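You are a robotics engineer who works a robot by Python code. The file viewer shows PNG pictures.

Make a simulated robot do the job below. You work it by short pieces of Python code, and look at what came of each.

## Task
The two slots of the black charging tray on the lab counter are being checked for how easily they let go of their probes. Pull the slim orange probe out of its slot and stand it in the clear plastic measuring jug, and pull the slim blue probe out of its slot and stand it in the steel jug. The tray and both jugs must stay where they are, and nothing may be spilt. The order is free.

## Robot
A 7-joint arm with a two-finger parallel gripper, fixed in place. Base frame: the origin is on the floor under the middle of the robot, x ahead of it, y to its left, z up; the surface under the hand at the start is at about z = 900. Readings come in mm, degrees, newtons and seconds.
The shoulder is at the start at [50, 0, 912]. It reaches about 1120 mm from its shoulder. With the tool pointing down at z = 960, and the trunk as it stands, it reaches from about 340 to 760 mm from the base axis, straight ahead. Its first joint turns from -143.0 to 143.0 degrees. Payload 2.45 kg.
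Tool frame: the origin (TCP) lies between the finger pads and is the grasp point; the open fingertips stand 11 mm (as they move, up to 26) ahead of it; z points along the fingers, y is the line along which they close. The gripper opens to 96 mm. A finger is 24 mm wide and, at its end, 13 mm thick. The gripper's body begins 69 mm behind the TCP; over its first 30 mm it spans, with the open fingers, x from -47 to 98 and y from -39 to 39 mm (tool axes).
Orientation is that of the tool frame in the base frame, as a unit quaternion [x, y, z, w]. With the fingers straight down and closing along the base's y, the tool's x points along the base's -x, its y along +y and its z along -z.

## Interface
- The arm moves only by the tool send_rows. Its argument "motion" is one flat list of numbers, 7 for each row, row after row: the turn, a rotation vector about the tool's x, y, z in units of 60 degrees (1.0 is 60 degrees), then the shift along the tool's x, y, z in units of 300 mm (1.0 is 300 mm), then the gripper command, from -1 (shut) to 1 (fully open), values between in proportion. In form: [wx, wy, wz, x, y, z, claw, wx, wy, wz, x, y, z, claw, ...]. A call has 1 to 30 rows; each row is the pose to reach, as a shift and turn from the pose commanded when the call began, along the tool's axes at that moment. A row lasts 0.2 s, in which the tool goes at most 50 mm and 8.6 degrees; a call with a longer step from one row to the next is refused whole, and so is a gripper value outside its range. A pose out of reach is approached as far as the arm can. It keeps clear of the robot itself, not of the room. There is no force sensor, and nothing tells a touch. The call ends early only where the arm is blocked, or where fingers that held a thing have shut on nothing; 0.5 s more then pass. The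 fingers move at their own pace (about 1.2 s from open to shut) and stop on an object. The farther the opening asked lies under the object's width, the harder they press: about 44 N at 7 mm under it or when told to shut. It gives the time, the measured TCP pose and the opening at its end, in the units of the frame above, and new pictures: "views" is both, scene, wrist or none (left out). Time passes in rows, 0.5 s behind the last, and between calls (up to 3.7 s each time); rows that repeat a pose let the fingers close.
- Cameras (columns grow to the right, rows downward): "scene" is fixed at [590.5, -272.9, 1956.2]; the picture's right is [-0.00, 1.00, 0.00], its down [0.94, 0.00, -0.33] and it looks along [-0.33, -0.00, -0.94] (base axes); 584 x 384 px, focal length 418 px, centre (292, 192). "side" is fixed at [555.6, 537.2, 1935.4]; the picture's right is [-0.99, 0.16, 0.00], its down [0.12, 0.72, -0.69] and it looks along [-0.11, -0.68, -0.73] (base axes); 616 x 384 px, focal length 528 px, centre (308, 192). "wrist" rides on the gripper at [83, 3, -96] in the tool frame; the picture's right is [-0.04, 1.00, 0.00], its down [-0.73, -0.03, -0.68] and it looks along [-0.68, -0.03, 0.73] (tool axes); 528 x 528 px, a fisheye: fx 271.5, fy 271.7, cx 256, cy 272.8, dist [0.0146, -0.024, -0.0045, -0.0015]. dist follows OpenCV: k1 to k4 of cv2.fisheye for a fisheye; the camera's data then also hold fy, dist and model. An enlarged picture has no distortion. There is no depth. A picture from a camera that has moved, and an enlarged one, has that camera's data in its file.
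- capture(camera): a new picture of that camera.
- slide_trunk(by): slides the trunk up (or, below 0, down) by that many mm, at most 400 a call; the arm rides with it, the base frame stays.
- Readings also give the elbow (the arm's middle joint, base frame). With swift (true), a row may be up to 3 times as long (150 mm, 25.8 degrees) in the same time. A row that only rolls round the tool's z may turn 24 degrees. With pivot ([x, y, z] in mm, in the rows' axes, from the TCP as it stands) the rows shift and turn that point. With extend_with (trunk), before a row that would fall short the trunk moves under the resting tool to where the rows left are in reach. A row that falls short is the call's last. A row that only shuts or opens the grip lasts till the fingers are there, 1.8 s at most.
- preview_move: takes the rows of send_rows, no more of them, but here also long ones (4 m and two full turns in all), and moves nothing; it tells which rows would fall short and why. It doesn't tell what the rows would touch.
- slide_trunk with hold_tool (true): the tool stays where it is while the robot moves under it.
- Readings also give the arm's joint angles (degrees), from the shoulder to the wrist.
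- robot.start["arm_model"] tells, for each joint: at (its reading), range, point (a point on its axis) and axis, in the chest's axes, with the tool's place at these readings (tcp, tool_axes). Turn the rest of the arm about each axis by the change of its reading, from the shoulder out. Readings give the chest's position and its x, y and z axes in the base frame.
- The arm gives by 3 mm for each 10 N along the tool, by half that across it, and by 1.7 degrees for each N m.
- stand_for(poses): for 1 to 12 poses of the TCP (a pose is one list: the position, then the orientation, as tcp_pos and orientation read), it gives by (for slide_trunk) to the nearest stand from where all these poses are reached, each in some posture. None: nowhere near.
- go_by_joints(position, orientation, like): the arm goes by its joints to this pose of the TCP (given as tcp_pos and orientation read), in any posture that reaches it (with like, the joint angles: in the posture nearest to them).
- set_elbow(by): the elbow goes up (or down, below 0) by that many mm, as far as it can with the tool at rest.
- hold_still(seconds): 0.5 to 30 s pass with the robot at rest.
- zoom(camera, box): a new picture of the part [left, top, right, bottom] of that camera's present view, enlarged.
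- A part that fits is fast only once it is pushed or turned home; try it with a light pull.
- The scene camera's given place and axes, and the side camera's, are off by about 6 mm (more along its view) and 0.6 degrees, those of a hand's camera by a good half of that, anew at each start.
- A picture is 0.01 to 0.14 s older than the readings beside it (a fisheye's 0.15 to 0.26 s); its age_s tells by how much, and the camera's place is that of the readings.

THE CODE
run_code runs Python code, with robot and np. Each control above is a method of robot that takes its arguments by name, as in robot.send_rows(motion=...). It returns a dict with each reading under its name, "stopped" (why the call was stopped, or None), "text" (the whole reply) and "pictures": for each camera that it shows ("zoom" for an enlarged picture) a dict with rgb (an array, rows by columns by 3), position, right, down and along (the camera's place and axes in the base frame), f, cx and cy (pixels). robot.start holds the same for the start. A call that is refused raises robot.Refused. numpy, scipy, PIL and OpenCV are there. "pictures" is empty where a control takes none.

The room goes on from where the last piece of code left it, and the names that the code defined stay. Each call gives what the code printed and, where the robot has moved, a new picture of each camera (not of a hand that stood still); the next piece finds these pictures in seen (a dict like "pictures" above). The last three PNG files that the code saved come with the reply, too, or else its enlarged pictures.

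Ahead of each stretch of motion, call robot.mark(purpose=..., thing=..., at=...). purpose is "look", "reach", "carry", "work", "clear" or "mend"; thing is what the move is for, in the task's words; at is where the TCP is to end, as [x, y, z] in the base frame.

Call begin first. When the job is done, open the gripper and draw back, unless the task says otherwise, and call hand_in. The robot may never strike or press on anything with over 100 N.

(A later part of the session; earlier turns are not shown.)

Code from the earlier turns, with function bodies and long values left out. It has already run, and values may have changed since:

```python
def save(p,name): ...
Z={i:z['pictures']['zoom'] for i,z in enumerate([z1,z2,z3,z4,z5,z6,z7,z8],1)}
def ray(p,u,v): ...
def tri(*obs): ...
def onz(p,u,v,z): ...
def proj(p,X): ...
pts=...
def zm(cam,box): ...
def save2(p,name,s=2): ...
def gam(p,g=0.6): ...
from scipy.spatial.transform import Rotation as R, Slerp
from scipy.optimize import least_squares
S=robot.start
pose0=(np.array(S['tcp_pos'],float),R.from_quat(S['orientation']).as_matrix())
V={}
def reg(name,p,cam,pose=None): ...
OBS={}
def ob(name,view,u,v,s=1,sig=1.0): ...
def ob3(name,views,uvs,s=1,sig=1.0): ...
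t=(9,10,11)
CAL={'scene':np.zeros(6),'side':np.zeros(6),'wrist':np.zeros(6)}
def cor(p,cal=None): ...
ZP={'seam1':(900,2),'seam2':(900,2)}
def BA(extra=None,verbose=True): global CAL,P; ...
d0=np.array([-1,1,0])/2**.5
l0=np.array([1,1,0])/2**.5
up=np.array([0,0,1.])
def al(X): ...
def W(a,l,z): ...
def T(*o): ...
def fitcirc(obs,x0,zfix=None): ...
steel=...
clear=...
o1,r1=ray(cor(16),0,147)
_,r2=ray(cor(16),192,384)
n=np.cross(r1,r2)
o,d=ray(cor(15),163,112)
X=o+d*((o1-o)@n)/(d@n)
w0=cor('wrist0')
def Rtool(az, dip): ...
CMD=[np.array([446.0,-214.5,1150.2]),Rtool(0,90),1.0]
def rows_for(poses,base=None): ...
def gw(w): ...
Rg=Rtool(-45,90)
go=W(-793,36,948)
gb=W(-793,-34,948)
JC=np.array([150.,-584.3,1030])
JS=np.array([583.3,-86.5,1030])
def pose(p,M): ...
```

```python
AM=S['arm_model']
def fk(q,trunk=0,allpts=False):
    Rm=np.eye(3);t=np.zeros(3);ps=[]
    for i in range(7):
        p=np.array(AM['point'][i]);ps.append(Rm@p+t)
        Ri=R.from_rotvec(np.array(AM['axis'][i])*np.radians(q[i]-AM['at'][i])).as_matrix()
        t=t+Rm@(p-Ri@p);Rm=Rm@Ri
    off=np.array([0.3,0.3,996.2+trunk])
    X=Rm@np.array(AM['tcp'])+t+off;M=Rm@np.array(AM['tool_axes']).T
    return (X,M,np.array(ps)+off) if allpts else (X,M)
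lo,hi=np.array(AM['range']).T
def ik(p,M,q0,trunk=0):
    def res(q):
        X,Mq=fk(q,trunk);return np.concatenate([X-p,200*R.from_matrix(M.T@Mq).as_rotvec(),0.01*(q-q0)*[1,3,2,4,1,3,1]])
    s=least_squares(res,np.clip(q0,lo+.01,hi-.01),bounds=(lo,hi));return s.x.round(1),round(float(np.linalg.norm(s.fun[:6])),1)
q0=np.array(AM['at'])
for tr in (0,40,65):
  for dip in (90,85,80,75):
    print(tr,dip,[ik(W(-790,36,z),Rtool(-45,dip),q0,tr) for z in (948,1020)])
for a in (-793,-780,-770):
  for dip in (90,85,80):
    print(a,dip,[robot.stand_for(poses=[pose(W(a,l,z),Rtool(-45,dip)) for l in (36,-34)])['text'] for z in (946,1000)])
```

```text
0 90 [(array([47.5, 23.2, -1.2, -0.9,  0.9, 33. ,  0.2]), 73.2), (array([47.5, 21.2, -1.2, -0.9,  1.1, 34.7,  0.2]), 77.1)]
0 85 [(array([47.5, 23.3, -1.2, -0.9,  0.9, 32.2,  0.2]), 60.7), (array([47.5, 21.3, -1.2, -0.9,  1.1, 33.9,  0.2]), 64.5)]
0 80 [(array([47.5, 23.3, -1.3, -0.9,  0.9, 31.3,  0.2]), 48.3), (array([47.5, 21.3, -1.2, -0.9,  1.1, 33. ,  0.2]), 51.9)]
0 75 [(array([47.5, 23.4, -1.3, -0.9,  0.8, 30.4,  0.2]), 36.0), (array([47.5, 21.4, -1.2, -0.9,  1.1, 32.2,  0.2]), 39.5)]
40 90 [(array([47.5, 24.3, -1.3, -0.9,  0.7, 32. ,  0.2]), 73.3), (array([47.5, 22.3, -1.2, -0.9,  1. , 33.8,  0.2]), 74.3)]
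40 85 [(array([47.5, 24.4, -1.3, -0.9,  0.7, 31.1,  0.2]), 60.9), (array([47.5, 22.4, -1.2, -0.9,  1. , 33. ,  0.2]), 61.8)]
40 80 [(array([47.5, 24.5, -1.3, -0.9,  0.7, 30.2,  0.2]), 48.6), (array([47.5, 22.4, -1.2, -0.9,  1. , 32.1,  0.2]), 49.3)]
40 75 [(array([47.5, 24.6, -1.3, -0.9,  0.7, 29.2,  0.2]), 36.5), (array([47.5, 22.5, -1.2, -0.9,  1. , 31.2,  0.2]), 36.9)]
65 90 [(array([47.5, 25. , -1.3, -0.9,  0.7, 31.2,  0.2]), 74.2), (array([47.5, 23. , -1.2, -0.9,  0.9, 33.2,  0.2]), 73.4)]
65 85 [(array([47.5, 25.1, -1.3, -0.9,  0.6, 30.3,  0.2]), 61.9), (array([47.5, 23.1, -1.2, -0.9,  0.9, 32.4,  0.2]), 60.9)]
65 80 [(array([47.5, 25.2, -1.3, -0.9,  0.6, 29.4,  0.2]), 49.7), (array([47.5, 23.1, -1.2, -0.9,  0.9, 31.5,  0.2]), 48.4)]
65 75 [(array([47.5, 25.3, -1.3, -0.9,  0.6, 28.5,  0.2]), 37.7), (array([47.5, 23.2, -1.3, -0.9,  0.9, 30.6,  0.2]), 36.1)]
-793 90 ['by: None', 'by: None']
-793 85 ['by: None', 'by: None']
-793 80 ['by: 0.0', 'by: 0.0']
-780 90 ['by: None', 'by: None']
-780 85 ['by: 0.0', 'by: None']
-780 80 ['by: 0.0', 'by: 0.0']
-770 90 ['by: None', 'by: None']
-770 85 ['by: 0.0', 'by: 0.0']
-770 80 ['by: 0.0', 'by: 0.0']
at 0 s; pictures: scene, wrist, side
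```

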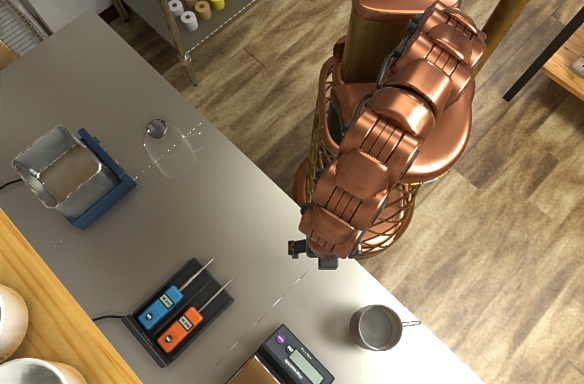

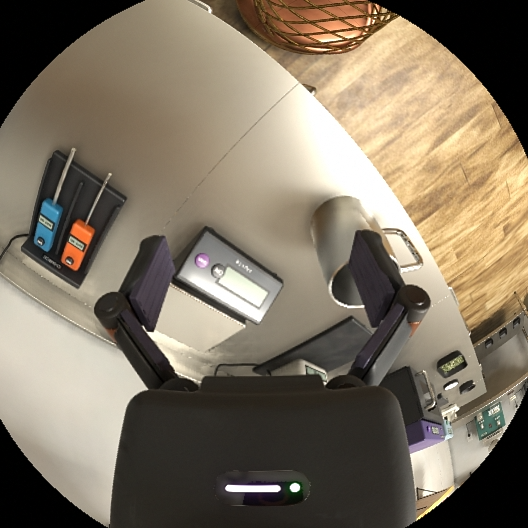

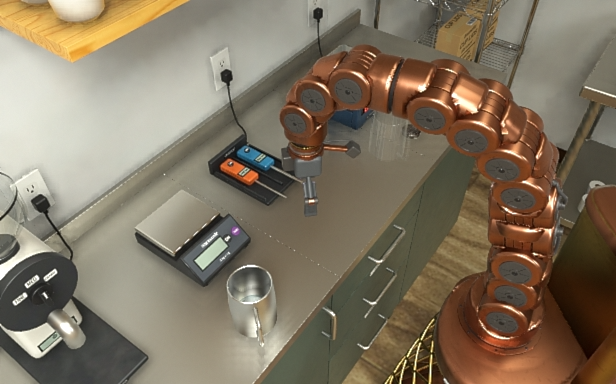

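```python
def fk(q,trunk=0,allpts=False,L=69.75):
    M=np.eye(3);p=np.array([50.3,0.3,911.3+trunk]);ps=[p.copy()]
    def rot(ax,a):
        nonlocal M;M=M@R.from_rotvec(np.array(ax)*np.radians(a)).as_matrix()
    def go_(d):
        nonlocal p;p=p+M[:,2]*d;ps.append(p.copy())
    rot([0,0,-1],q[0]);go_(85)
    for i in range(3): rot([0,1,0],q[1]);go_(L)
    for i in range(2): rot([1,0,0],q[2]);go_(L)
    for i in range(4): rot([0,1,0],q[3]);go_(L)
    rot([0,0,1],q[4]);go_(61.5)
    for i in range(3): rot([0,1,0],q[5]);go_(L if i<2 else 60)
    rot([0,0,1],q[6]);go_(151.6)
    return (p,M,np.array(ps)) if allpts else (p,M)
print(fk(q0,0,True))
for tr in (0,60):
  for dip in (85,82,80,78):
    print(tr,dip,[ik(W(-788,36,z),Rtool(-45,dip),q0,tr) for z in (948,1020)])
qg=ik(W(-788,36,948),Rtool(-45,80),q0)[0]
print([al(x) for x in fk(qg,0,True)[2]])
for nm,J,azs in (('clear',JC,(-30,-45,-60,-80,-110)),('steel',JS,(-60,-45,-30,-10))):
  for az in azs:
    print(nm,az,[ik(J+h*up,Rtool(az,12),qg) for h in (190,45)])
```

```text
(array([ 446.23394155, -213.69554786, 1150.4362355 ]), array([[-9.99999782e-01,  6.50563580e-04, -1.10486798e-04],
       [ 6.50574667e-04,  9.99999783e-01, -1.00336995e-04],
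       [ 1.10421498e-04, -1.00408853e-04, -9.99999989e-01]]), array([[ 5.03000000e+01,  3.00000000e-01,  9.11300000e+02],
       [ 5.03000000e+01,  3.00000000e-01,  9.96300000e+02],
       [ 5.45222978e+01, -2.84720380e+00,  1.06585092e+03],
       [ 6.29427904e+01, -9.12364552e+00,  1.13480571e+03],
       [ 7.55134091e+01, -1.84934959e+01,  1.20277076e+03],
       [ 9.23793719e+01, -2.19565050e+01,  1.27036225e+03],
       [ 1.13355276e+02, -1.94746049e+01,  1.33683716e+03],
       [ 1.51155216e+02, -3.05500600e+01,  1.39440071e+03],
       [ 2.01534911e+02, -5.39392878e+01,  1.43658948e+03],
       [ 2.58837589e+02, -8.70160813e+01,  1.45866642e+03],
       [ 3.16629149e+02, -1.26066487e+02,  1.45815267e+03],
       [ 3.67585148e+02, -1.60498028e+02,  1.45769968e+03],
       [ 4.17489802e+02, -1.94225240e+02,  1.42252777e+03],
       [ 4.46257321e+02, -2.13674317e+02,  1.36203623e+03],
       [ 4.46250691e+02, -2.13680337e+02,  1.30203623e+03],
       [ 4.46233942e+02, -2.13695548e+02,  1.15043624e+03]]))
0 85 [(array([44.9, 27.7,  0.1, -3.9, -0. , 35.9, -0. ]), 0.1), (array([45. , 26.7,  0. , -5.7, -0. , 38.3,  0. ]), 11.6)]
0 82 [(array([45. , 24.4, -0. ,  1.8,  0. , 30.6,  0. ]), 0.0), (array([45. , 26.6,  0. , -5.6, -0. , 37.9,  0. ]), 3.3)]
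0 80 [(array([45.4, 23.2, -0.3,  3.9,  0.2, 28.3,  0.1]), 0.0), (array([44.9, 24.5,  0. , -1.9, -0. , 34.7, -0. ]), 0.0)]
0 78 [(array([45.8, 22.2, -0.5,  5.6,  0.4, 26.3,  0.2]), 0.0), (array([45.2, 22.6, -0.1,  1.4,  0.1, 31.5,  0.1]), 0.0)]
60 85 [(array([44.9, 26.5,  0.1,  1. , -0. , 30.5, -0. ]), 0.0), (array([45. , 28.3,  0. , -5.6, -0. , 37.4,  0. ]), 1.3)]
60 82 [(array([45.2, 24.7, -0.1,  4.2,  0.1, 27. ,  0.1]), 0.0), (array([45. , 24.5, -0. ,  1. ,  0. , 31.5,  0. ]), 0.0)]
60 80 [(array([45.5, 23.8, -0.4,  5.9,  0.2, 25. ,  0.2]), 0.0), (array([45.3, 23.2, -0.2,  3.3,  0.1, 29.1,  0.1]), 0.0)]
60 78 [(array([46. , 22.9, -0.7,  7.4,  0.5, 23.2,  0.3]), 0.0), (array([45.7, 22.2, -0.5,  5.1,  0.3, 27. ,  0.2]), 0.0)]
[array([-35.4,  35.8, 911.3]), array([-35.4,  35.8, 996.3]), array([ -62.8,   35.6, 1060.4]), array([-113.3,   35.2, 1108.5]), array([-178.7,   34.8, 1132.8]), array([-244.1,   34.7, 1157.1]), array([-309.5,   35. , 1181.4]), array([-376.3,   35.2, 1201.3]), array([-444.4,   35.5, 1216.5]), array([-513.4,   35.7, 1227. ]), array([-582.9,   35.9, 1232.9]), array([-644.2,   36.1, 1238. ]), array([-708.1,   36.3, 1210.2]), array([-751.2,   36.4, 1155.4]), array([-761.6,   36.5, 1096.3]), array([-787.6,   36.5,  946.9])]
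clear -30 [(array([ 71.9,   3.1,  36. ,  20.7,   9.2,  16.1, -88.8]), 0.0), (array([  83.4,    8.7,   36. ,   25. ,   27. ,   14.3, -119.6]), 0.0)]
clear -45 [(array([ 79.2,   1.3,  36. ,  26.5,   4.3,   6.3, -81.4]), 0.0), (array([  91.2,    7.6,   36. ,   30.8,   61.2,    6.3, -152.9]), 0.0)]
clear -60 [(array([ 85.2,   0.8,  27.4,  31.2, -33.9,  -3.4, -25.8]), 0.0), (array([ 95.5,   6.9,  25.2,  35.4, -46.6, -12. , -25.9]), 0.0)]
clear -80 [(array([ 80.4,  -0.2,   0.8,  33.5,  -0.2, -10.5,  -1.4]), 0.0), (array([ 80.7,   4.8,   0.3,  37. ,  -0.8, -19.8,  -0.3]), 5.8)]
clear -110 [(array([ 80. ,   0.8, -36. ,  28.2,   5.8,   2.8,  69.8]), 0.0), (array([  56.9,    6.9,    6.3,   33.9, -126.9,   24.1,  153.9]), 0.0)]
steel -60 [(array([  6.2,   1.7, -36. ,  24.8,  -8. ,  14.8,  89.2]), 0.0), (array([ -5.2,   7.8, -36. ,  29. , -23.7,  12.7, 121.7]), 0.0)]
steel -45 [(array([ -1.4,   0.1, -36. ,  30.1,  -5. ,   5.7,  82.8]), 0.0), (array([-13.8,   7.2, -36. ,  34.7, -65.9,   5.3, 163.2]), 0.1)]
steel -30 [(array([ -5.2,  -1.1, -27.6,  34.3,  35.4,  -3.8,  25.3]), 0.0), (array([-13.5,   4.8, -10.3,  37. ,  55.3, -16.8,  -2.2]), 14.9)]
steel -10 [(array([  8.4,  -3. ,  -1. ,  36.1,   1.6, -11.1,   0.8]), 0.0), (array([  8. ,   2.1,  -0.6,  37. ,   2.9, -14.6,  -0.2]), 41.9)]
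at 0 s; pictures: none, as the robot has not moved
```

```python
from scipy.optimize import minimize
mul=np.array([1,3,2,4,1,3,1.])
def best(p,M,q0,trunk=0):
    q,e=ik(p,M,q0,trunk)
    def c(x):
        X,Mq=fk(x[:7]/mul,trunk);return np.concatenate([(X-p)/5,57*R.from_matrix(M.T@Mq).as_rotvec()])
    s=minimize(lambda x:-x[7],np.append(q*mul,0),method='SLSQP',constraints=[{'type':'eq','fun':c},{'type':'ineq','fun':lambda x:np.concatenate([x[:7]-lo*mul-x[7],hi*mul-x[:7]-x[7]])}],options={'maxiter':60})
    return (s.x[:7]/mul).round(0).astype(int).tolist(),round(s.x[7],1),round(float(np.abs(c(s.x)).max()),1)
for tr in (0,-100):
  for nm,J,azs in (('clear',JC,(-15,-30,-45,-60,-75)),('steel',JS,(-75,-60,-45,-30,-10))):
    for az in azs:
        print(tr,nm,az,[best(J+h*up,Rtool(az,12),qg,tr) for h in (185,40)])
```

```text
0 clear -15 [([91, 10, 17, 19, 49, 27, -107], np.float64(37.1), 0.0), ([96, 14, 15, 23, 56, 25, -130], np.float64(41.5), 0.0)]
0 clear -30 [([97, 7, 14, 25, 62, 20, -116], np.float64(44.2), 0.0), ([96, 11, 20, 27, 63, 18, -139], np.float64(32.7), 0.0)]
0 clear -45 [([93, 4, 19, 29, 70, 11, -126], np.float64(33.7), 0.0), ([94, 8, 31, 31, 76, 9, -162], np.float64(10.4), 0.0)]
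0 clear -60 [([87, 1, 25, 32, -44, -4, -12], np.float64(22.0), 0.0), ([95, 7, 27, 35, -46, -12, -30], np.float64(6.1), 0.0)]
0 clear -75 [([78, 0, 29, 33, 16, -12, -71], np.float64(14.5), 0.0), ([86, 5, 4, 37, -13, -21, -4], np.float64(-1.6), 0.0)]
0 steel -75 [([-8, 8, -17, 23, -49, 26, 112], np.float64(38.8), 0.0), ([-11, 12, -17, 26, -51, 24, 134], np.float64(38.3), 0.0)]
0 steel -60 [([-11, 4, -17, 27, -56, 19, 117], np.float64(38.2), 0.0), ([-13, 9, -23, 30, -56, 16, 142], np.float64(26.9), 0.0)]
0 steel -45 [([-8, 1, -24, 31, -59, 9, 123], np.float64(23.3), 0.0), ([-14, 7, -34, 35, -72, 6, 168], np.float64(4.0), 0.0)]
0 steel -30 [([-5, -1, -31, 34, 16, -3, 50], np.float64(10.1), 0.0), ([-13, 5, -7, 38, 48, -20, 1], np.float64(-5.8), 0.0)]
0 steel -10 [([8, -3, -1, 36, 2, -12, 1], np.float64(2.8), 0.0), ([8, 3, 0, 41, 2, -23, 0], np.float64(-14.2), 0.0)]
-100 clear -15 [([80, 9, 21, 14, 41, 29, -89], np.float64(30.6), 0.0), ([93, 11, 17, 21, 51, 26, -115], np.float64(38.9), 0.0)]
-100 clear -30 [([94, 5, 13, 21, 57, 22, -97], np.float64(46.9), 0.0), ([98, 8, 14, 26, 65, 19, -124], np.float64(43.1), 0.0)]
-100 clear -45 [([93, 2, 12, 25, 65, 14, -101], np.float64(47.5), 0.0), ([94, 5, 22, 30, 75, 11, -138], np.float64(28.8), 0.0)]
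-100 clear -60 [([83, -1, 17, 28, 69, 4, -107], np.float64(37.6), 0.0), ([89, 3, 28, 33, -38, -6, -28], np.float64(16.0), 0.0)]
-100 clear -75 [([71, -2, 20, 29, 48, -7, -85], np.float64(32.0), 0.0), ([84, 1, 9, 35, -10, -13, -12], np.float64(7.8), 0.0)]
-100 steel -75 [([1, 6, -19, 18, -42, 28, 94], np.float64(33.6), 0.0), ([-10, 9, -16, 24, -51, 25, 120], np.float64(40.5), 0.0)]
-100 steel -60 [([-12, 3, -11, 24, -61, 22, 102], np.float64(50.0), 0.0), ([-11, 6, -19, 29, -55, 18, 125], np.float64(33.6), 0.0)]
-100 steel -45 [([-5, 0, -17, 27, -55, 13, 99], np.float64(38.4), 0.0), ([-10, 3, -27, 33, -64, 8, 137], np.float64(17.7), 0.0)]
-100 steel -30 [([4, -3, -22, 30, -41, 2, 87], np.float64(28.2), 0.0), ([-11, 0, -12, 36, 55, -13, -11], np.float64(3.5), 0.0)]
-100 steel -10 [([9, -4, -1, 32, 0, -4, 2], np.float64(20.1), 0.0), ([8, -2, 0, 38, 2, -15, 0], np.float64(-3.6), 0.0)]
at 0 s; pictures: none, as the robot has not moved
```

```python
from scipy.interpolate import BSpline
def path(ctrl,vmax=38,wmax=7.0,nmin=4,start=None):
    """smooth clamped B-spline through control poses (p,M,g), eased in time"""
    c=[tuple(start or CMD)]+list(ctrl);M0=c[0][1]
    A=np.array([list(p)+list(R.from_matrix(M0.T@M).as_rotvec())+[g] for p,M,g in c])
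    n=len(A);k=min(2,n-1);kn=np.concatenate([[0]*k,np.linspace(0,1,n-k+1),[1]*k]);B=BSpline(kn,A,k)
    u=np.linspace(0,1,801);Y=B(u);Rs=R.from_rotvec(Y[:,3:6])
    ds=np.maximum(np.linalg.norm(np.diff(Y[:,:3],axis=0),axis=1)/vmax,np.degrees((Rs[:-1].inv()*Rs[1:]).magnitude())/wmax)+1e-9
    s=np.concatenate([[0],np.cumsum(ds)]);N=max(nmin,int(np.ceil(s[-1]+2.6)))
    w=np.minimum(1,np.minimum(np.arange(N)+.7,N-np.arange(N)-.4)/3.0);f=np.cumsum(w)/w.sum()
    Y=B(np.interp(f*s[-1],s,u))
    return [(y[:3],M0@R.from_rotvec(y[3:6]).as_matrix(),float(np.clip(y[6],-1,1))) for y in Y]
LAST={}
def run(poses,views='none',check=True,**kw):
    global CMD,LAST
    m=rows_for(poses)
    if check:
        t=robot.preview_move(motion=m)['text']
        if 'would fall short: row' in t: print('NOT RUN',t);return None
    r=robot.send_rows(motion=m,**({} if views=='none' else {'views':views}),**kw);LAST=r
    CMD=[np.array(poses[-1][0]),np.array(poses[-1][1]),poses[-1][2]]
    M=R.from_quat(r['orientation']).as_matrix()
    print(r['text']);print('stopped',r['stopped'],'err',(np.array(r['tcp_pos'])-CMD[0]).round(1),np.degrees(R.from_matrix(CMD[1].T@M).as_rotvec()).round(2),'al',al(r['tcp_pos']))
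    return r
Rg=Rtool(-45,80)
pre=W(-788,36,948)-70*Rg[:,2]
ps=path([(pre+np.array([-25,45,70]),Rtool(-41,80),gw(62)),(pre,Rg,gw(58))])
print(len(ps),robot.preview_move(motion=rows_for(ps))['text'])
robot.mark(purpose='reach',thing='slim orange probe',at=[float(x) for x in W(-788,36,948)])
r=run(ps)
```

```text
13 every row is in reach
clock: 3.1
tcp_pos: [573.0, -523.7, 1017.0]
orientation: [0.382, 0.92, -0.034, 0.08]
grip_width: 59.8
joint angles: [49.3, 22.0, -2.8, 2.4, 1.9, 31.5, 1.4]
elbow: [374.3, -330.7, 1265.3]
joints allow a turn about the tool's z of: [180.0, -180.0]
trunk travel left (down, up): [-572.0, 68.0]
chest position: [0.4, 0.1, 996.2]
chest axes: [[1.0, 0.0, -0.0001], [0.0, 1.0, 0.0002], [0.0001, -0.0002, 1.0]]
stopped None err [-1.1 -0.6  0.1] [0.1  0.03 0.09] al [-775.5   34.9 1017. ]
at 3 s; pictures: scene, wrist, side
```

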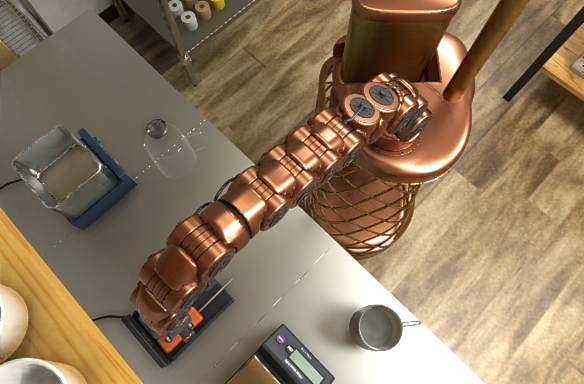

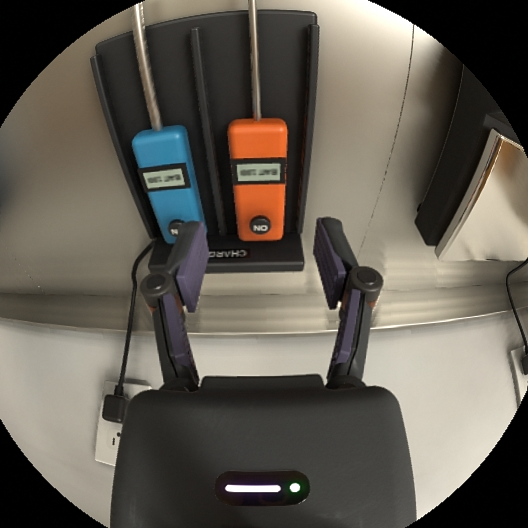

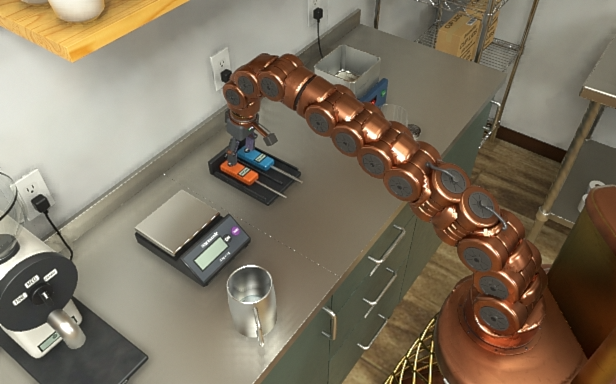

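```python
def curpose(): return (np.array(LAST['tcp_pos'],float),R.from_quat(LAST['orientation']).as_matrix())
def zr(i,cam,box): Z[i]=zm(cam,box);return reg(i,Z[i],cam,curpose())
zr(20,'wrist',[125,95,335,285]);zr(21,'wrist',[160,190,370,340]);zr(22,'side',[205,105,305,190]);zr(23,'wrist',[170,0,330,160])
reg('wrist1',seen['wrist'],'wrist',curpose())
save2(gam(Z[20],.7),'a.png');save2(gam(Z[21],.7),'b.png');save2(gam(Z[22],.7),'c.png')
```

```text
at 3 s; pictures: a.png, b.png, c.png
```

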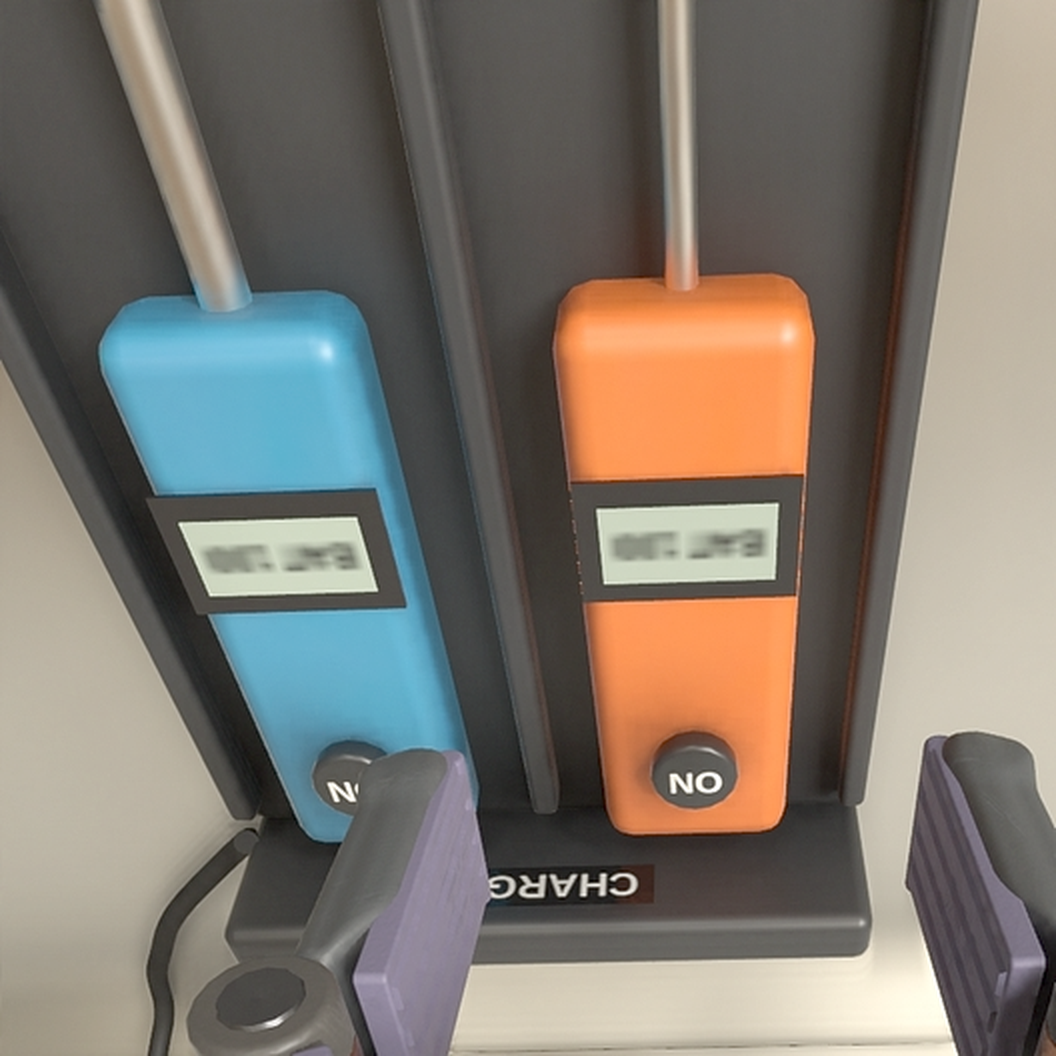

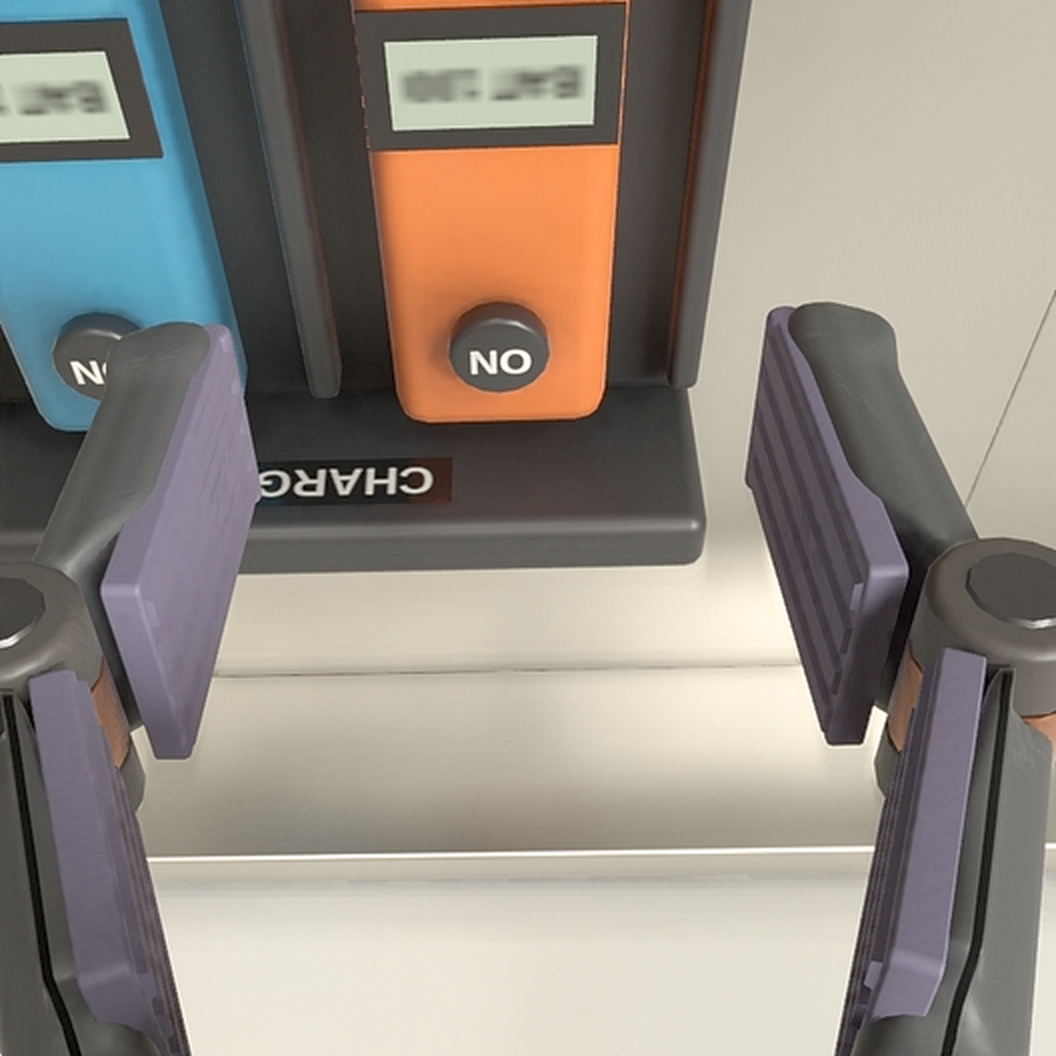

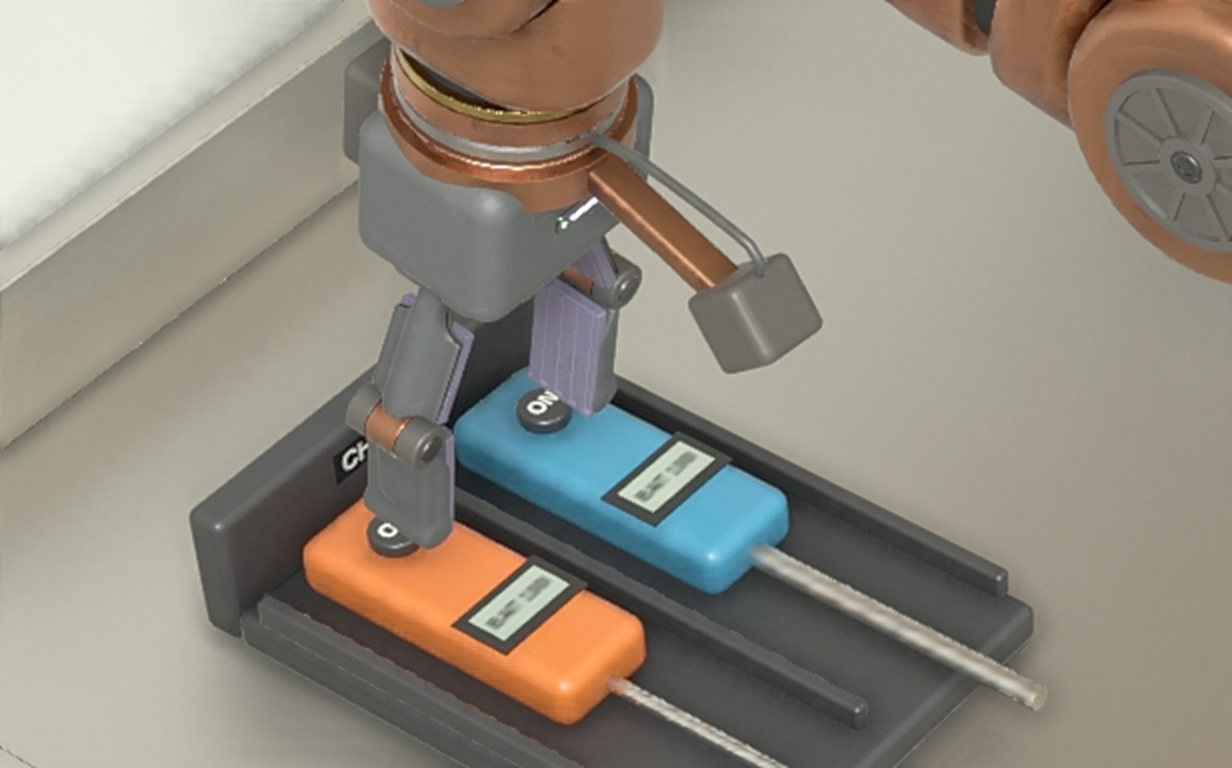

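```python
for k,uv in {'oTL':(776,579),'oTR':(603,586),'oBR':(596,508),'oBL':(779,503),'bTL':(378,592),'bTR':(208,597),'bBR':(178,521),'bBL':(358,516),'oON':(695,781),'cTL':(654,903),'cBL':(654,864)}.items(): ob(k,20,*uv,s=2,sig=1.2)
ob('oroot',20,682,284,2,2.5);ob('broot',20,224,299,2,2.5)
for k,uv in {'oTL':(472,619),'oTR':(536,566),'oBR':(569,587),'oBL':(503,640),'bTL':(618,494),'bTR':(681,442),'bBR':(713,460),'bBL':(653,513),'bON':(543,406),'btip':(1039,697)}.items(): ob(k,22,*uv,s=2,sig=1.2)
ob3('mr',(12,13,14,20),[(515,346),(512,386),(604,665),(545,806)],2,2.5)
ob3('or',(12,13,14,20),[(250,562),(725,638),(872,792),(853,799)],2,2.5)
ob3('br',(12,13,14,20),[(763,143),(302,140),(288,519),(238,812)],2,2.5)
FO=[(21,59.8,(228/2,330/2),(769/2,312/2),12),(21,59.8,(259/2,497/2),(746/2,482/2),-12),(21,59.8,(142/2,590/2),(870/2,572/2),12),(21,59.8,(192/2,757/2),(828/2,742/2),-12)]
def ony(v,u,w,y,cal=None):
    o,d=ray(cor(v,cal),u,w);p,M=V[v]['pose'];o=M.T@(o-p);d=M.T@d;return o+d*(y-o[1])/d[1]
def extra(cal,PP):
    r=[];xs=[]
    for v,w,a,b,x in FO:
        A=ony(v,*a,-w/2,cal);B=ony(v,*b,w/2,cal);r+=[(A[0]-B[0])/1.0,(A[2]-B[2])/1.0];xs.append((A[0]+B[0])/2)
    r.append(np.mean(xs)/2.0)
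    return r
BA(extra,False)
for k in P: print(k,al(P[k]))
for v,w,a,b,x in FO: print(ony(v,*a,-w/2).round(1),ony(v,*b,w/2).round(1))
print('side view pad',[ony(22,u/2,v/2,-29.9).round(1) for u,v in [(587,414),(529,380),(603,318),(536,285)]])
p,M=curpose()
for a,b in [((228,330),(587,414)),((259,497),(529,380)),((142,590),(603,318))]:
    X,_,e=T((21,a[0]/2,a[1]/2),(22,b[0]/2,b[1]/2));print('tri pad',(M.T@(X-p)).round(1),e)
zt=P['oTL'][2]
print('o edges',[al(onz(cor(20),u/2,v/2,zt-5)) for u,v in [(556,370),(813,370),(603,760),(790,760),(695,834)]])
print('b edges',[al(onz(cor(20),u/2,v/2,zt-4)) for u,v in [(110,385),(285,790)]])
print('rails',[al(onz(cor(20),u/2,v/2,P['mr'][2])) for u,v in [(415,200),(452,200),(918,200),(952,200),(527,780),(555,780)]])
```

```text
scene [-0.67 -0.13  0.14 -0.84  3.97  1.02]
side [ 0.29 -0.41 -0.04 -4.38 -4.28 -6.21]
wrist [ 0.09  0.25 -0.09 -4.92  0.31 -4.44]
otip [-633.1   34.5  918.4]
btip [-633.1  -35.6  918.9]
oroot [-742.6   34.7  917.6]
broot [-741.8  -34.9  919.1]
oTL [-784.7   50.   932.6]
oTR [-784.6   19.6  932.9]
oBR [-770.9   19.6  931.9]
oBL [-770.8   50.   932.6]
bTL [-784.9  -20.3  932.3]
bTR [-784.3  -50.2  933.1]
bBR [-770.8  -50.5  932.1]
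bBL [-771.   -20.5  931.8]
oON [-828.1   34.7  936.9]
bON [-828.3  -35.5  936.4]
cTL [-862.9   24.7  939.4]
cTR [-862.6  -24.9  939.1]
cBR [-862.7  -25.3  927.7]
cBL [-862.9   24.5  927.7]
tare [-644.9  217.   952.2]
sON [-645.1  247.5  952.5]
s1 [-636.4  258.7  939.9]
s2 [-658.4  258.5  957.5]
s3 [-639.2  345.5  935.8]
s4 [-658.9  344.   956.9]
seam1 [-381.9  150.8  900.4]
seam2 [-381.8 -352.2  897.9]
mesh [-501.9 -423.   907.9]
mr [-850.9   -0.   919.6]
or [-851.2   71.3  919.7]
br [-851.3  -72.   918.8]
[ 10.4 -29.9  22. ] [10.6 29.9 21.9]
[-12.7 -29.9  21. ] [-13.   29.9  21.6]
[ 13.7 -29.9 -23.2] [ 14.   29.9 -23.6]
[ -8.1 -29.9 -23.3] [ -7.9  29.9 -23.4]
side view pad [array([  9.7, -29.9,  24.1]), array([-12.9, -29.9,  26.2]), array([ 12.9, -29.9, -20.2]), array([-12.5, -29.9, -15.6])]
tri pad [  9.  -30.5  24.8] [0.3, 0.3]
tri pad [-13.5 -29.8  24.3] [1.6, 1.6]
tri pad [ 12.7 -30.1 -21.1] [0.8, 0.8]
o edges [array([-750.7,   15.3,  927.6]), array([-752.3,   54.7,  927.6]), array([-830. ,   15.3,  927.6]), array([-831.7,   54.9,  927.6]), array([-853.3,   34.3,  927.6])]
b edges [array([-749.7,  -53.2,  928.6]), array([-834.8,  -54.2,  928.6])]
rails [array([-730.2,   -2.8,  919.6]), array([-730.4,    2.5,  919.6]), array([-733.1,   69.1,  919.6]), array([-733.2,   74. ,  919.6]), array([-842.5,   -3.3,  919.6]), array([-842.7,    3. ,  919.6])]
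at 3 s; pictures: none, as the robot has not moved
```

```python
Rg=Rtool(-45,84);go=W(-786,36,948)
print(ik(go,Rg,np.array(LAST['joint angles'])))
robot.mark(purpose='reach',thing='slim orange probe',at=[float(x) for x in go])
r=run(path([(W(-785,36,972),Rtool(-45,83),gw(52)),(go,Rg,gw(52))],vmax=20))
zr(24,'wrist',[160,130,360,330]);zr(25,'side',[210,135,280,190])
save2(gam(Z[24],.7),'a.png');save2(gam(Z[25],.7),'b.png')
```

```text
(array([47.6, 25.7, -1.7, -0.5,  0.7, 33. ,  0.9]), 0.0)
clock: 4.9
tcp_pos: [579.7, -529.2, 950.4]
orientation: [0.384, 0.922, -0.021, 0.047]
grip_width: 52.6
joint angles: [51.2, 25.7, -4.2, -0.7, 1.4, 33.1, 2.5]
elbow: [390.0, -350.3, 1199.6]
joints allow a turn about the tool's z of: [170.0, -170.0]
trunk travel left (down, up): [-572.0, 68.0]
chest position: [0.2, 0.3, 996.4]
chest axes: [[1.0, -0.0001, 0.0001], [0.0001, 1.0, 0.0], [-0.0001, 0.0, 1.0]]
stopped None err [-1.5  1.1  2.4] [0.17 0.1  0.21] al [-784.1   35.7  950.4]
at 5 s; pictures: scene, wrist, side, a.png, b.png
```

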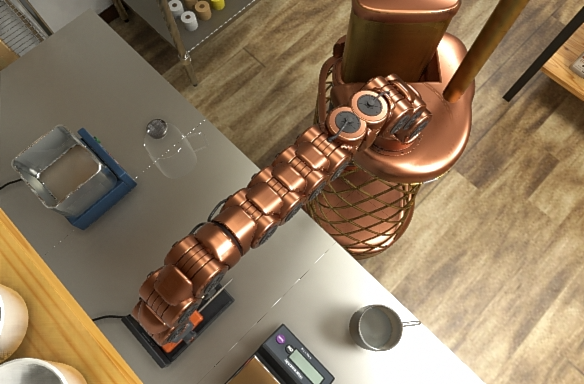

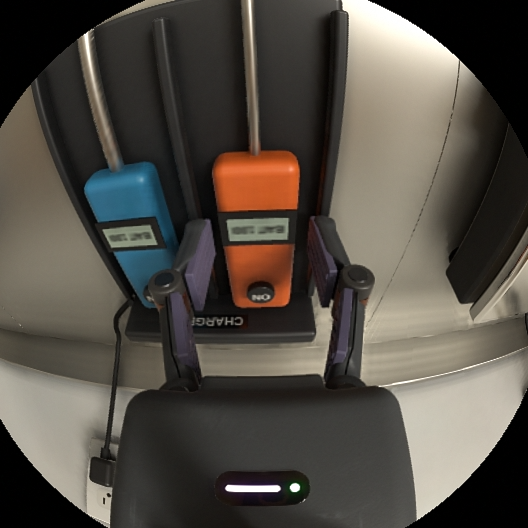

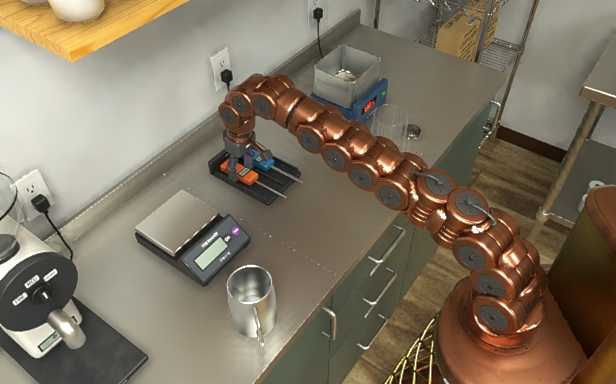

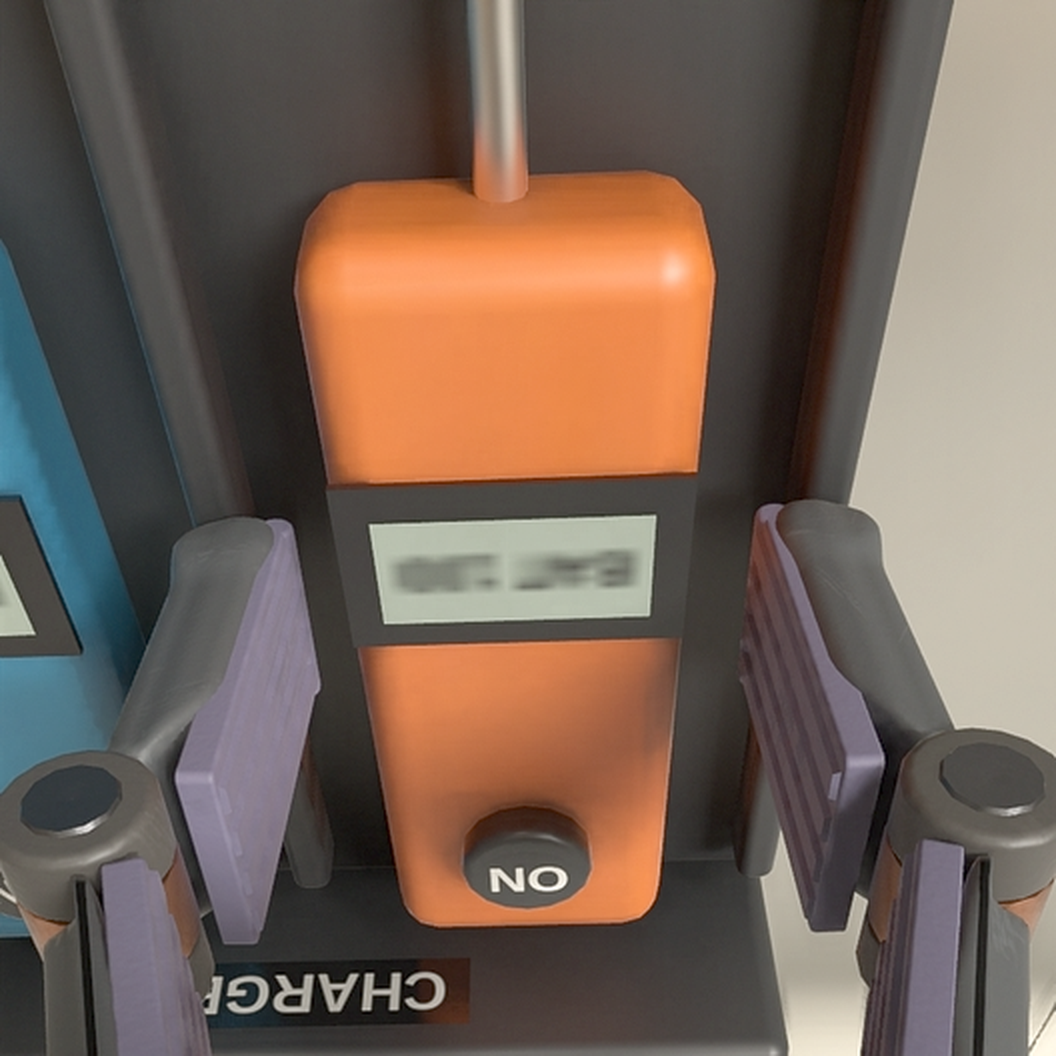

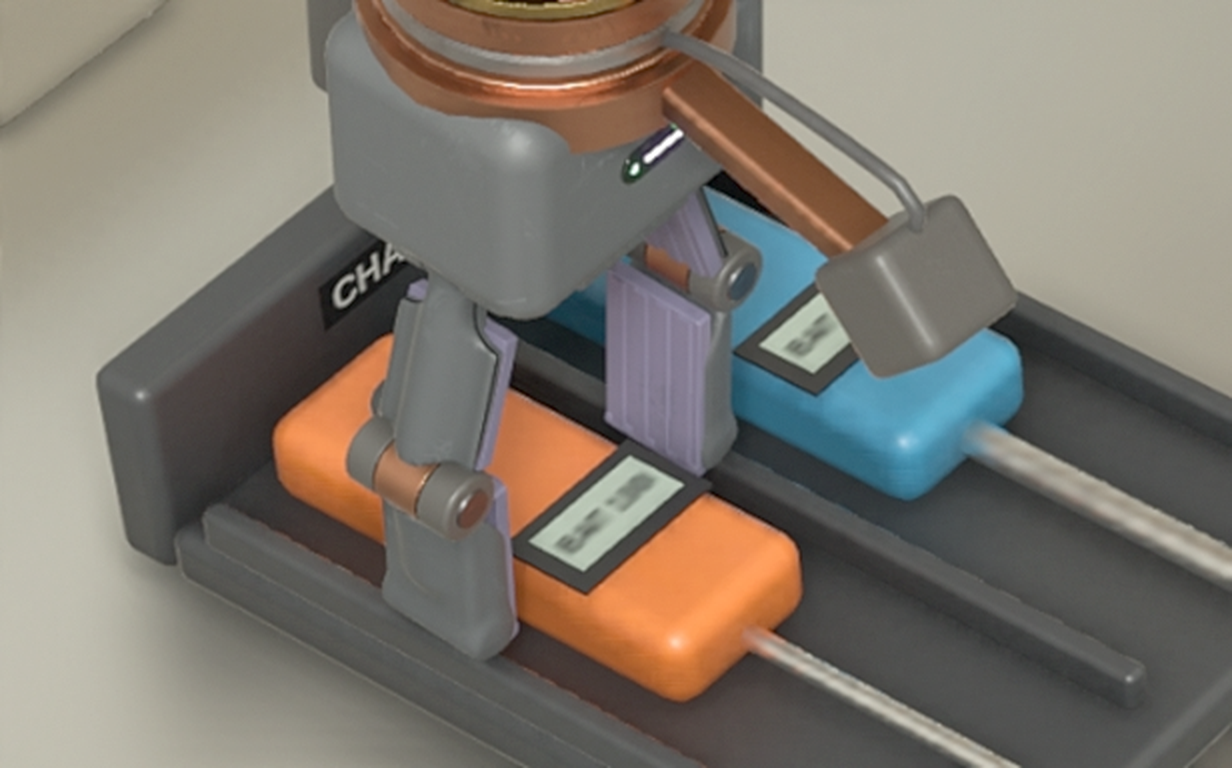

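```python
c=robot.capture(camera='wrist');print(c['text'],c.keys())
p,M=curpose();print(M.T@(Z[24]['position']-p), V[20]['pose'][1].T@(Z[20]['position']-V[20]['pose'][0]), pose0[1].T@(Z[3]['position']-pose0[0]))
def camM(p): return np.array([p['right'],p['down'],p['along']],float).T
w00=S['pictures']['wrist'];Mtc=pose0[1].T@camM(w00);ptc=pose0[1].T@(w00['position']-pose0[0])
def pose_from_cam(p):
    M=R.from_matrix(camM(p)@Mtc.T).as_matrix();return (p['position']-M@ptc,M)
for i in (20,24): print(i,al(pose_from_cam(Z[i])[0]),al(V[i]['pose'][0]))
for k,uv in {'oTL':(650,616),'oTR':(382,624),'oBR':(369,525),'oBL':(656,515),'oON':(528,879),'cTL':(470,1023),'cBL':(470,958)}.items(): ob(k,24,*uv,s=2,sig=1.5)
ob('mr',24,311,880,2,2.5);ob('or',24,754,872,2,2.5);ob('oroot',24,501,190,2,3)
for k,uv in {'oTL':(527,542),'oTR':(631,455),'oBR':(686,487),'oBL':(581,574)}.items(): ob(k,25,*uv,s=2,sig=1.2)
FO+=[(24,52.6,(291/2,522/2),(758/2,508/2),12),(24,52.6,(319/2,690/2),(739/2,677/2),-12),(24,52.6,(212/2,775/2),(846/2,758/2),12),(24,52.6,(256/2,941/2),(812/2,928/2),-12)]
BA(extra,False)
for k in ('oTL','oBR','oON','bON','mr','or','br','otip','btip','oroot','seam1','seam2'): print(k,al(P[k]))
for v,w,a,b,x in FO: print(ony(v,*a,-w/2).round(1),ony(v,*b,w/2).round(1))
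for a,b in [((291,522),(697,473)),((319,690),(606,420)),((212,775),(700,324)),((256,941),(610,268))]:
    X,A,e=T((24,a[0]/2,a[1]/2),(25,b[0]/2,b[1]/2));print('tri pad',(M.T@(X-p)).round(1),A,e)
```

```text
taken dict_keys(['stopped', 'text', 'taken', 'pictures'])
[ 81.35769784   3.65325528 -94.77346004] [ 81.54430452   5.2233508  -94.86449814] [ 82.4          3.99379221 -96.89220621]
20 [-776.8   36.3 1015.3] [-775.5   34.9 1017. ]
24 [-785.5   35.7  948.5] [-784.1   35.7  950.4]
scene [-0.83 -0.2   0.23 -0.56  3.47  0.62]
side [ 0.41 -0.45  0.02 -5.56 -0.77 -6.  ]
wrist [ 0.04 -0.24 -0.21 -2.73 -0.28  0.4 ]
oTL [-788.2   49.8  929.8]
oBR [-774.1   19.5  929.5]
oON [-831.4   34.5  934.6]
bON [-831.6  -35.9  934.3]
mr [-8.545e+02 -8.000e-01  9.171e+02]
or [-855.2   70.7  916.7]
br [-854.7  -72.5  916.6]
otip [-635.7   35.   916.1]
btip [-635.5  -35.2  916.9]
oroot [-746.1   34.5  914.7]
seam1 [-384.   152.4  899.8]
seam2 [-383.8 -351.2  897. ]
[  5.6 -29.9  28.9] [ 9.7 29.9 22.5]
[-17.9 -29.9  27.5] [-13.5  29.9  22.5]
[  8.1 -29.9 -16.6] [ 13.8  29.9 -22.6]
[-14.2 -29.9 -16.9] [ -7.4  29.9 -22.2]
[  9.3 -26.3  24.7] [ 6.4 26.3 29.4]
[-13.7 -26.3  23.5] [-18.   26.3  29.2]
[ 12.9 -26.3 -20.2] [ 11.   26.3 -18. ]
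[ -8.1 -26.3 -20.6] [-10.9  26.3 -18. ]
tri pad [  5.7 -27.6  30.4] [-781.4    8.   919.6] [0.2, 0.2]
tri pad [-18.8 -27.7  30.9] [-805.9    7.8  921.7] [0.7, 0.7]
tri pad [  5.3 -29.3 -11.6] [-777.5    6.5  961.5] [0.2, 0.2]
tri pad [-17.7 -29.  -12.4] [-800.3    6.6  964.6] [0.3, 0.3]
at 5 s; pictures: none, as the robot has not moved
```

```python
ptc=np.array([83.,3,-96])
Mtc=R.from_matrix(np.array([V[i]['pose'][1].T@camM(Z[i]) for i in (3,20,24)])).mean().as_matrix();print(Mtc.T.round(3))
for i in (3,20,24): print(np.degrees(R.from_matrix(Mtc.T@V[i]['pose'][1].T@camM(Z[i])).as_rotvec()).round(2))
POSES={}
def addpose(name,views,cmd=None):
    L=[V[views[0]]['pose'],pose_from_cam(V[views[0]])]+([cmd] if cmd is not None else [])
    POSES[name]=(np.mean([a[0] for a in L],0),R.from_matrix(np.array([a[1] for a in L])).mean().as_matrix())
    for v in views: V[v]['pn']=name
    CAL[name]=np.zeros(6)
def tp(name,cal=None):
    c=(cal or CAL)[name];p,M=POSES[name];return p+c[3:],M@R.from_rotvec(np.radians(c[:3])).as_matrix()
def cor(p,cal=None):
    if not isinstance(p,dict): p=V[p]
    cal=cal or CAL;c=cal[p['cam']];q=dict(p)
    if p['cam']=='wrist' and 'pn' in p:
        t,Mt=tp(p['pn'],cal);M=Mt@Mtc;pos=t+Mt@ptc
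    else: M=camM(p);pos=np.array(p['position'])
    M2=M@R.from_rotvec(np.radians(c[:3])).as_matrix()
    q['position']=pos+M@c[3:];q['right'],q['down'],q['along']=M2.T
    return q
def ony(v,u,w,y,cal=None):
    o,d=ray(cor(v,cal),u,w);p,M=tp(V[v]['pn'],cal);o=M.T@(o-p);d=M.T@d;return o+d*(y-o[1])/d[1]
addpose('p0',[3,8,11,14,'wrist0',10,2]);addpose('p1',[20,21,23,'wrist1',22],(pre,Rtool(-45,80)));addpose('p2',[24,25])
PR={'scene':[.4,.4,.4,4,4,7],'side':[.4,.4,.4,4,4,7],'wrist':[.25,.25,.25,2.5,2.5,4]}
def BA(extra=None,verbose=False):
    global CAL,P
    names=[k for k in OBS if len(OBS[k])>=2];cn=list(CAL);n=6*len(cn)
    x0=np.concatenate([CAL[c] for c in cn]+[tri(*[(cor(v),u,w) for v,u,w,s in OBS[k]])[0] for k in names])
    def res(x,det=False):
        cal={c:x[6*i:6*i+6] for i,c in enumerate(cn)};r=[]
        for c in cn: r+=list(cal[c]/PR.get(c,[.12,.12,.12,.7,.7,.7]))
        cv={};D={}
        for i,k in enumerate(names):
            X=x[n+3*i:n+3+3*i]
            for v,u,w,s in OBS[k]:
                if v not in cv: cv[v]=cor(v,cal)
                e=(proj(cv[v],X)-[u,w]);r+=list(e/s);D.setdefault(k,[]).append(round(float(np.linalg.norm(e)),1))
            if k in ZP: r.append((X[2]-ZP[k][0])/ZP[k][1])
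        if extra: r+=list(extra(cal,{k:x[n+3*i:n+3+3*i] for i,k in enumerate(names)}))
        return D if det else np.array(r)
    s=least_squares(res,x0,loss='soft_l1',f_scale=2.5,max_nfev=25)
    x=s.x;CAL={c:x[6*i:6*i+6] for i,c in enumerate(cn)};P={k:x[n+3*i:n+3+3*i] for i,k in enumerate(names)}
    D=res(x,True)
    for c in CAL: print(c,CAL[c].round(2))
    if verbose:
        for k in names: print(k,al(P[k]),D[k])
for k,a,b in [('f1',(291,522),(697,473)),('f2',(319,690),(606,420)),('f3',(212,775),(700,324)),('f4',(256,941),(610,268))]: ob3(k,(24,25),[a,b],2,2.5)
def extra(cal,PP):
    r=[]
    for v,w,a,b,x in FO:
        A=ony(v,*a,-w/2,cal);B=ony(v,*b,w/2,cal);e=A-B;dv=(A+B)/2-ptc;dv[1]=0;dv/=np.linalg.norm(dv)
        r+=[(e@dv)/2.0,(e@np.cross(dv,[0,1,0]))/0.6]
    p,M=tp('p2',cal);r.append(np.mean([(M.T@(PP[k]-p))[0] for k in ('f1','f2','f3','f4')])/0.7)
    r.append((np.mean([(M.T@(PP[k]-p))[2] for k in ('f1','f2')])-23.5)/1.0)
    return r
BA(extra,True)
p,M=tp('p2');print(al(p))
for k in ('f1','f2','f3','f4'): print(k,(M.T@(P[k]-p)).round(1))
```

```text
[[-0.04   0.999  0.001]
 [-0.733 -0.029 -0.68 ]
 [-0.679 -0.028  0.734]]
[ 0.06 -0.08  0.03]
[-0.05  0.   -0.02]
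[-0.01  0.08 -0.01]
scene [-0.62 -0.09  0.12 -0.29  3.84  1.78]
side [ 0.34 -0.42 -0.01 -2.95 -2.93 -5.71]
wrist [-0.01  0.12 -0.17 -2.4  -0.55 -5.32]
p0 [ 0.01 -0.02  0.04  0.12 -0.07 -0.16]
p1 [ 0.04  0.   -0.12 -0.39 -0.18  0.73]
p2 [-0.01  0.01  0.01  0.08  0.31 -0.49]
otip [-631.2   35.   919.9] [0.4, 0.3, 0.3]
btip [-631.1  -34.9  920.5] [2.4, 0.3, 1.6, 0.3]
oroot [-740.5   35.2  919.2] [3.7, 1.7, 3.4, 2.4, 0.4]
broot [-739.8  -34.4  920.7] [1.9, 1.3, 1.3, 1.1]
oTL [-782.5   50.5  934.1] [1.1, 0.2, 0.4, 0.4, 1.6, 0.2, 1.5]
oTR [-782.5   20.   934.3] [1.2, 0.6, 0.8, 0.8, 0.6, 0.7, 0.4]
oBR [-768.7   20.1  933.5] [0.6, 0.7, 0.9, 0.2, 1.0, 0.9, 1.0]
oBL [-768.7   50.4  933.8] [0.7, 0.7, 0.7, 0.3, 0.8, 0.6, 1.9]
bTL [-782.7  -19.8  933.9] [0.2, 0.3, 0.1, 0.2, 0.2]
bTR [-782.1  -49.6  934.7] [0.5, 0.2, 0.1, 0.6]
bBR [-768.7  -50.   933.6] [1.3, 0.6, 1.3, 0.8]
bBL [-768.8  -19.9  933.4] [0.2, 0.8, 0.4, 1.2, 0.2]
oON [-825.6   35.4  938.9] [0.1, 0.2, 0.6, 0.5, 0.6]
bON [-825.9  -34.9  938.2] [1.0, 0.2, 0.4, 1.1]
cTL [-860.3   25.3  941.4] [0.7, 0.4, 1.4, 0.6, 0.3]
cTR [-860.1  -24.3  941. ] [0.8, 1.6, 0.7]
cBR [-860.3  -24.7  929.6] [0.3, 0.5, 0.8]
cBL [-860.4   25.   929.5] [0.7, 0.4, 0.2, 0.2, 0.6]
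tare [-643.   217.   953.3] [1.1, 1.3, 0.7]
sON [-643.2  247.4  953.5] [0.7, 0.8, 0.7]
s1 [-634.6  258.6  941. ] [1.0, 0.6, 0.5]
s2 [-656.5  258.4  958.5] [0.3, 0.2, 0.1]
s3 [-637.4  345.3  936.8] [3.6, 3.0, 1.5]
s4 [-657.1  343.8  957.9] [0.1, 0.1]
seam1 [-380.8  150.8  900.8] [0.6, 0.7]
seam2 [-380.3 -351.8  898.4] [0.9, 1.1]
mesh [-500.3 -421.9  909.3] [0.7, 0.8]
mr [-8.485e+02  4.000e-01  9.214e+02] [1.3, 1.3, 1.9, 0.4, 1.2]
or [-848.9   71.6  921.4] [1.1, 1.2, 2.0, 0.6, 1.2]
br [-848.8  -71.2  920.8] [1.0, 1.0, 0.8, 2.0]
f1 [-774.8    9.7  925. ] [0.6, 1.1]
f2 [-799.4    9.5  927.1] [1.0, 1.6]
f3 [-771.6    7.7  966. ] [0.0, 0.1]
f4 [-794.4    7.8  968.9] [0.1, 0.2]
[-784.8   36.4  949.4]
f1 [ 12.4 -26.6  23.3]
f2 [-12.3 -26.8  23.7]
f3 [ 11.4 -28.7 -17.8]
f4 [-11.6 -28.6 -18.3]
at 5 s; pictures: none, as the robot has not moved
```

```python
go2=W(-786,35.2,948)
robot.mark(purpose='reach',thing='slim orange probe',at=[float(x) for x in go2])
r=run([(go2,Rg,gw(46)),(go2,Rg,-1)],check=False)
zr(26,'wrist',[160,130,360,330]);zr(27,'side',[210,135,280,190])
if 34<r['grip_width']<43:
    e=W(-774,35.2,950)
    robot.mark(purpose='work',thing='slim orange probe',at=[float(x) for x in e])
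    r=run(path([(e,Rg,-1)],vmax=8,nmin=4))
    zr(28,'wrist',[160,130,360,330]);zr(29,'side',[210,135,280,190])
    save2(gam(Z[27],.7),'a.png');save2(gam(Z[29],.7),'b.png');save2(gam(Z[28],.7),'c.png')
```

```text
clock: 6.5
tcp_pos: [579.3, -529.6, 949.9]
orientation: [0.382, 0.923, -0.02, 0.047]
grip_width: 40.1
joint angles: [51.2, 25.7, -4.1, -0.7, 1.5, 33.2, 2.2]
elbow: [390.8, -351.4, 1201.6]
joints allow a turn about the tool's z of: [170.0, -170.0]
trunk travel left (down, up): [-572.0, 68.0]
chest position: [0.3, 0.2, 996.4]
chest axes: [[1.0, 0.0, 0.0], [0.0, 1.0, 0.0001], [0.0, -0.0001, 1.0]]
stopped None err [-1.4  1.3  1.9] [ 0.05  0.15 -0.04] al [-784.1   35.1  949.9]
clock: 8.0
tcp_pos: [572.5, -523.2, 949.3]
orientation: [0.381, 0.923, -0.02, 0.047]
grip_width: 40.1
joint angles: [51.5, 23.9, -4.3, 2.2, 2.4, 31.1, 2.1]
elbow: [382.0, -343.6, 1220.4]
joints allow a turn about the tool's z of: [180.0, -180.0]
trunk travel left (down, up): [-572.0, 68.0]
chest position: [0.4, 0.1, 996.3]
chest axes: [[1.0, 0.0, -0.0001], [0.0, 1.0, 0.0002], [0.0001, -0.0002, 1.0]]
stopped None err [ 0.3 -0.8 -0.7] [ 0.05  0.14 -0.14] al [-774.8   34.9  949.3]
at 8 s; pictures: scene, wrist, side, a.png, b.png, c.png
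```

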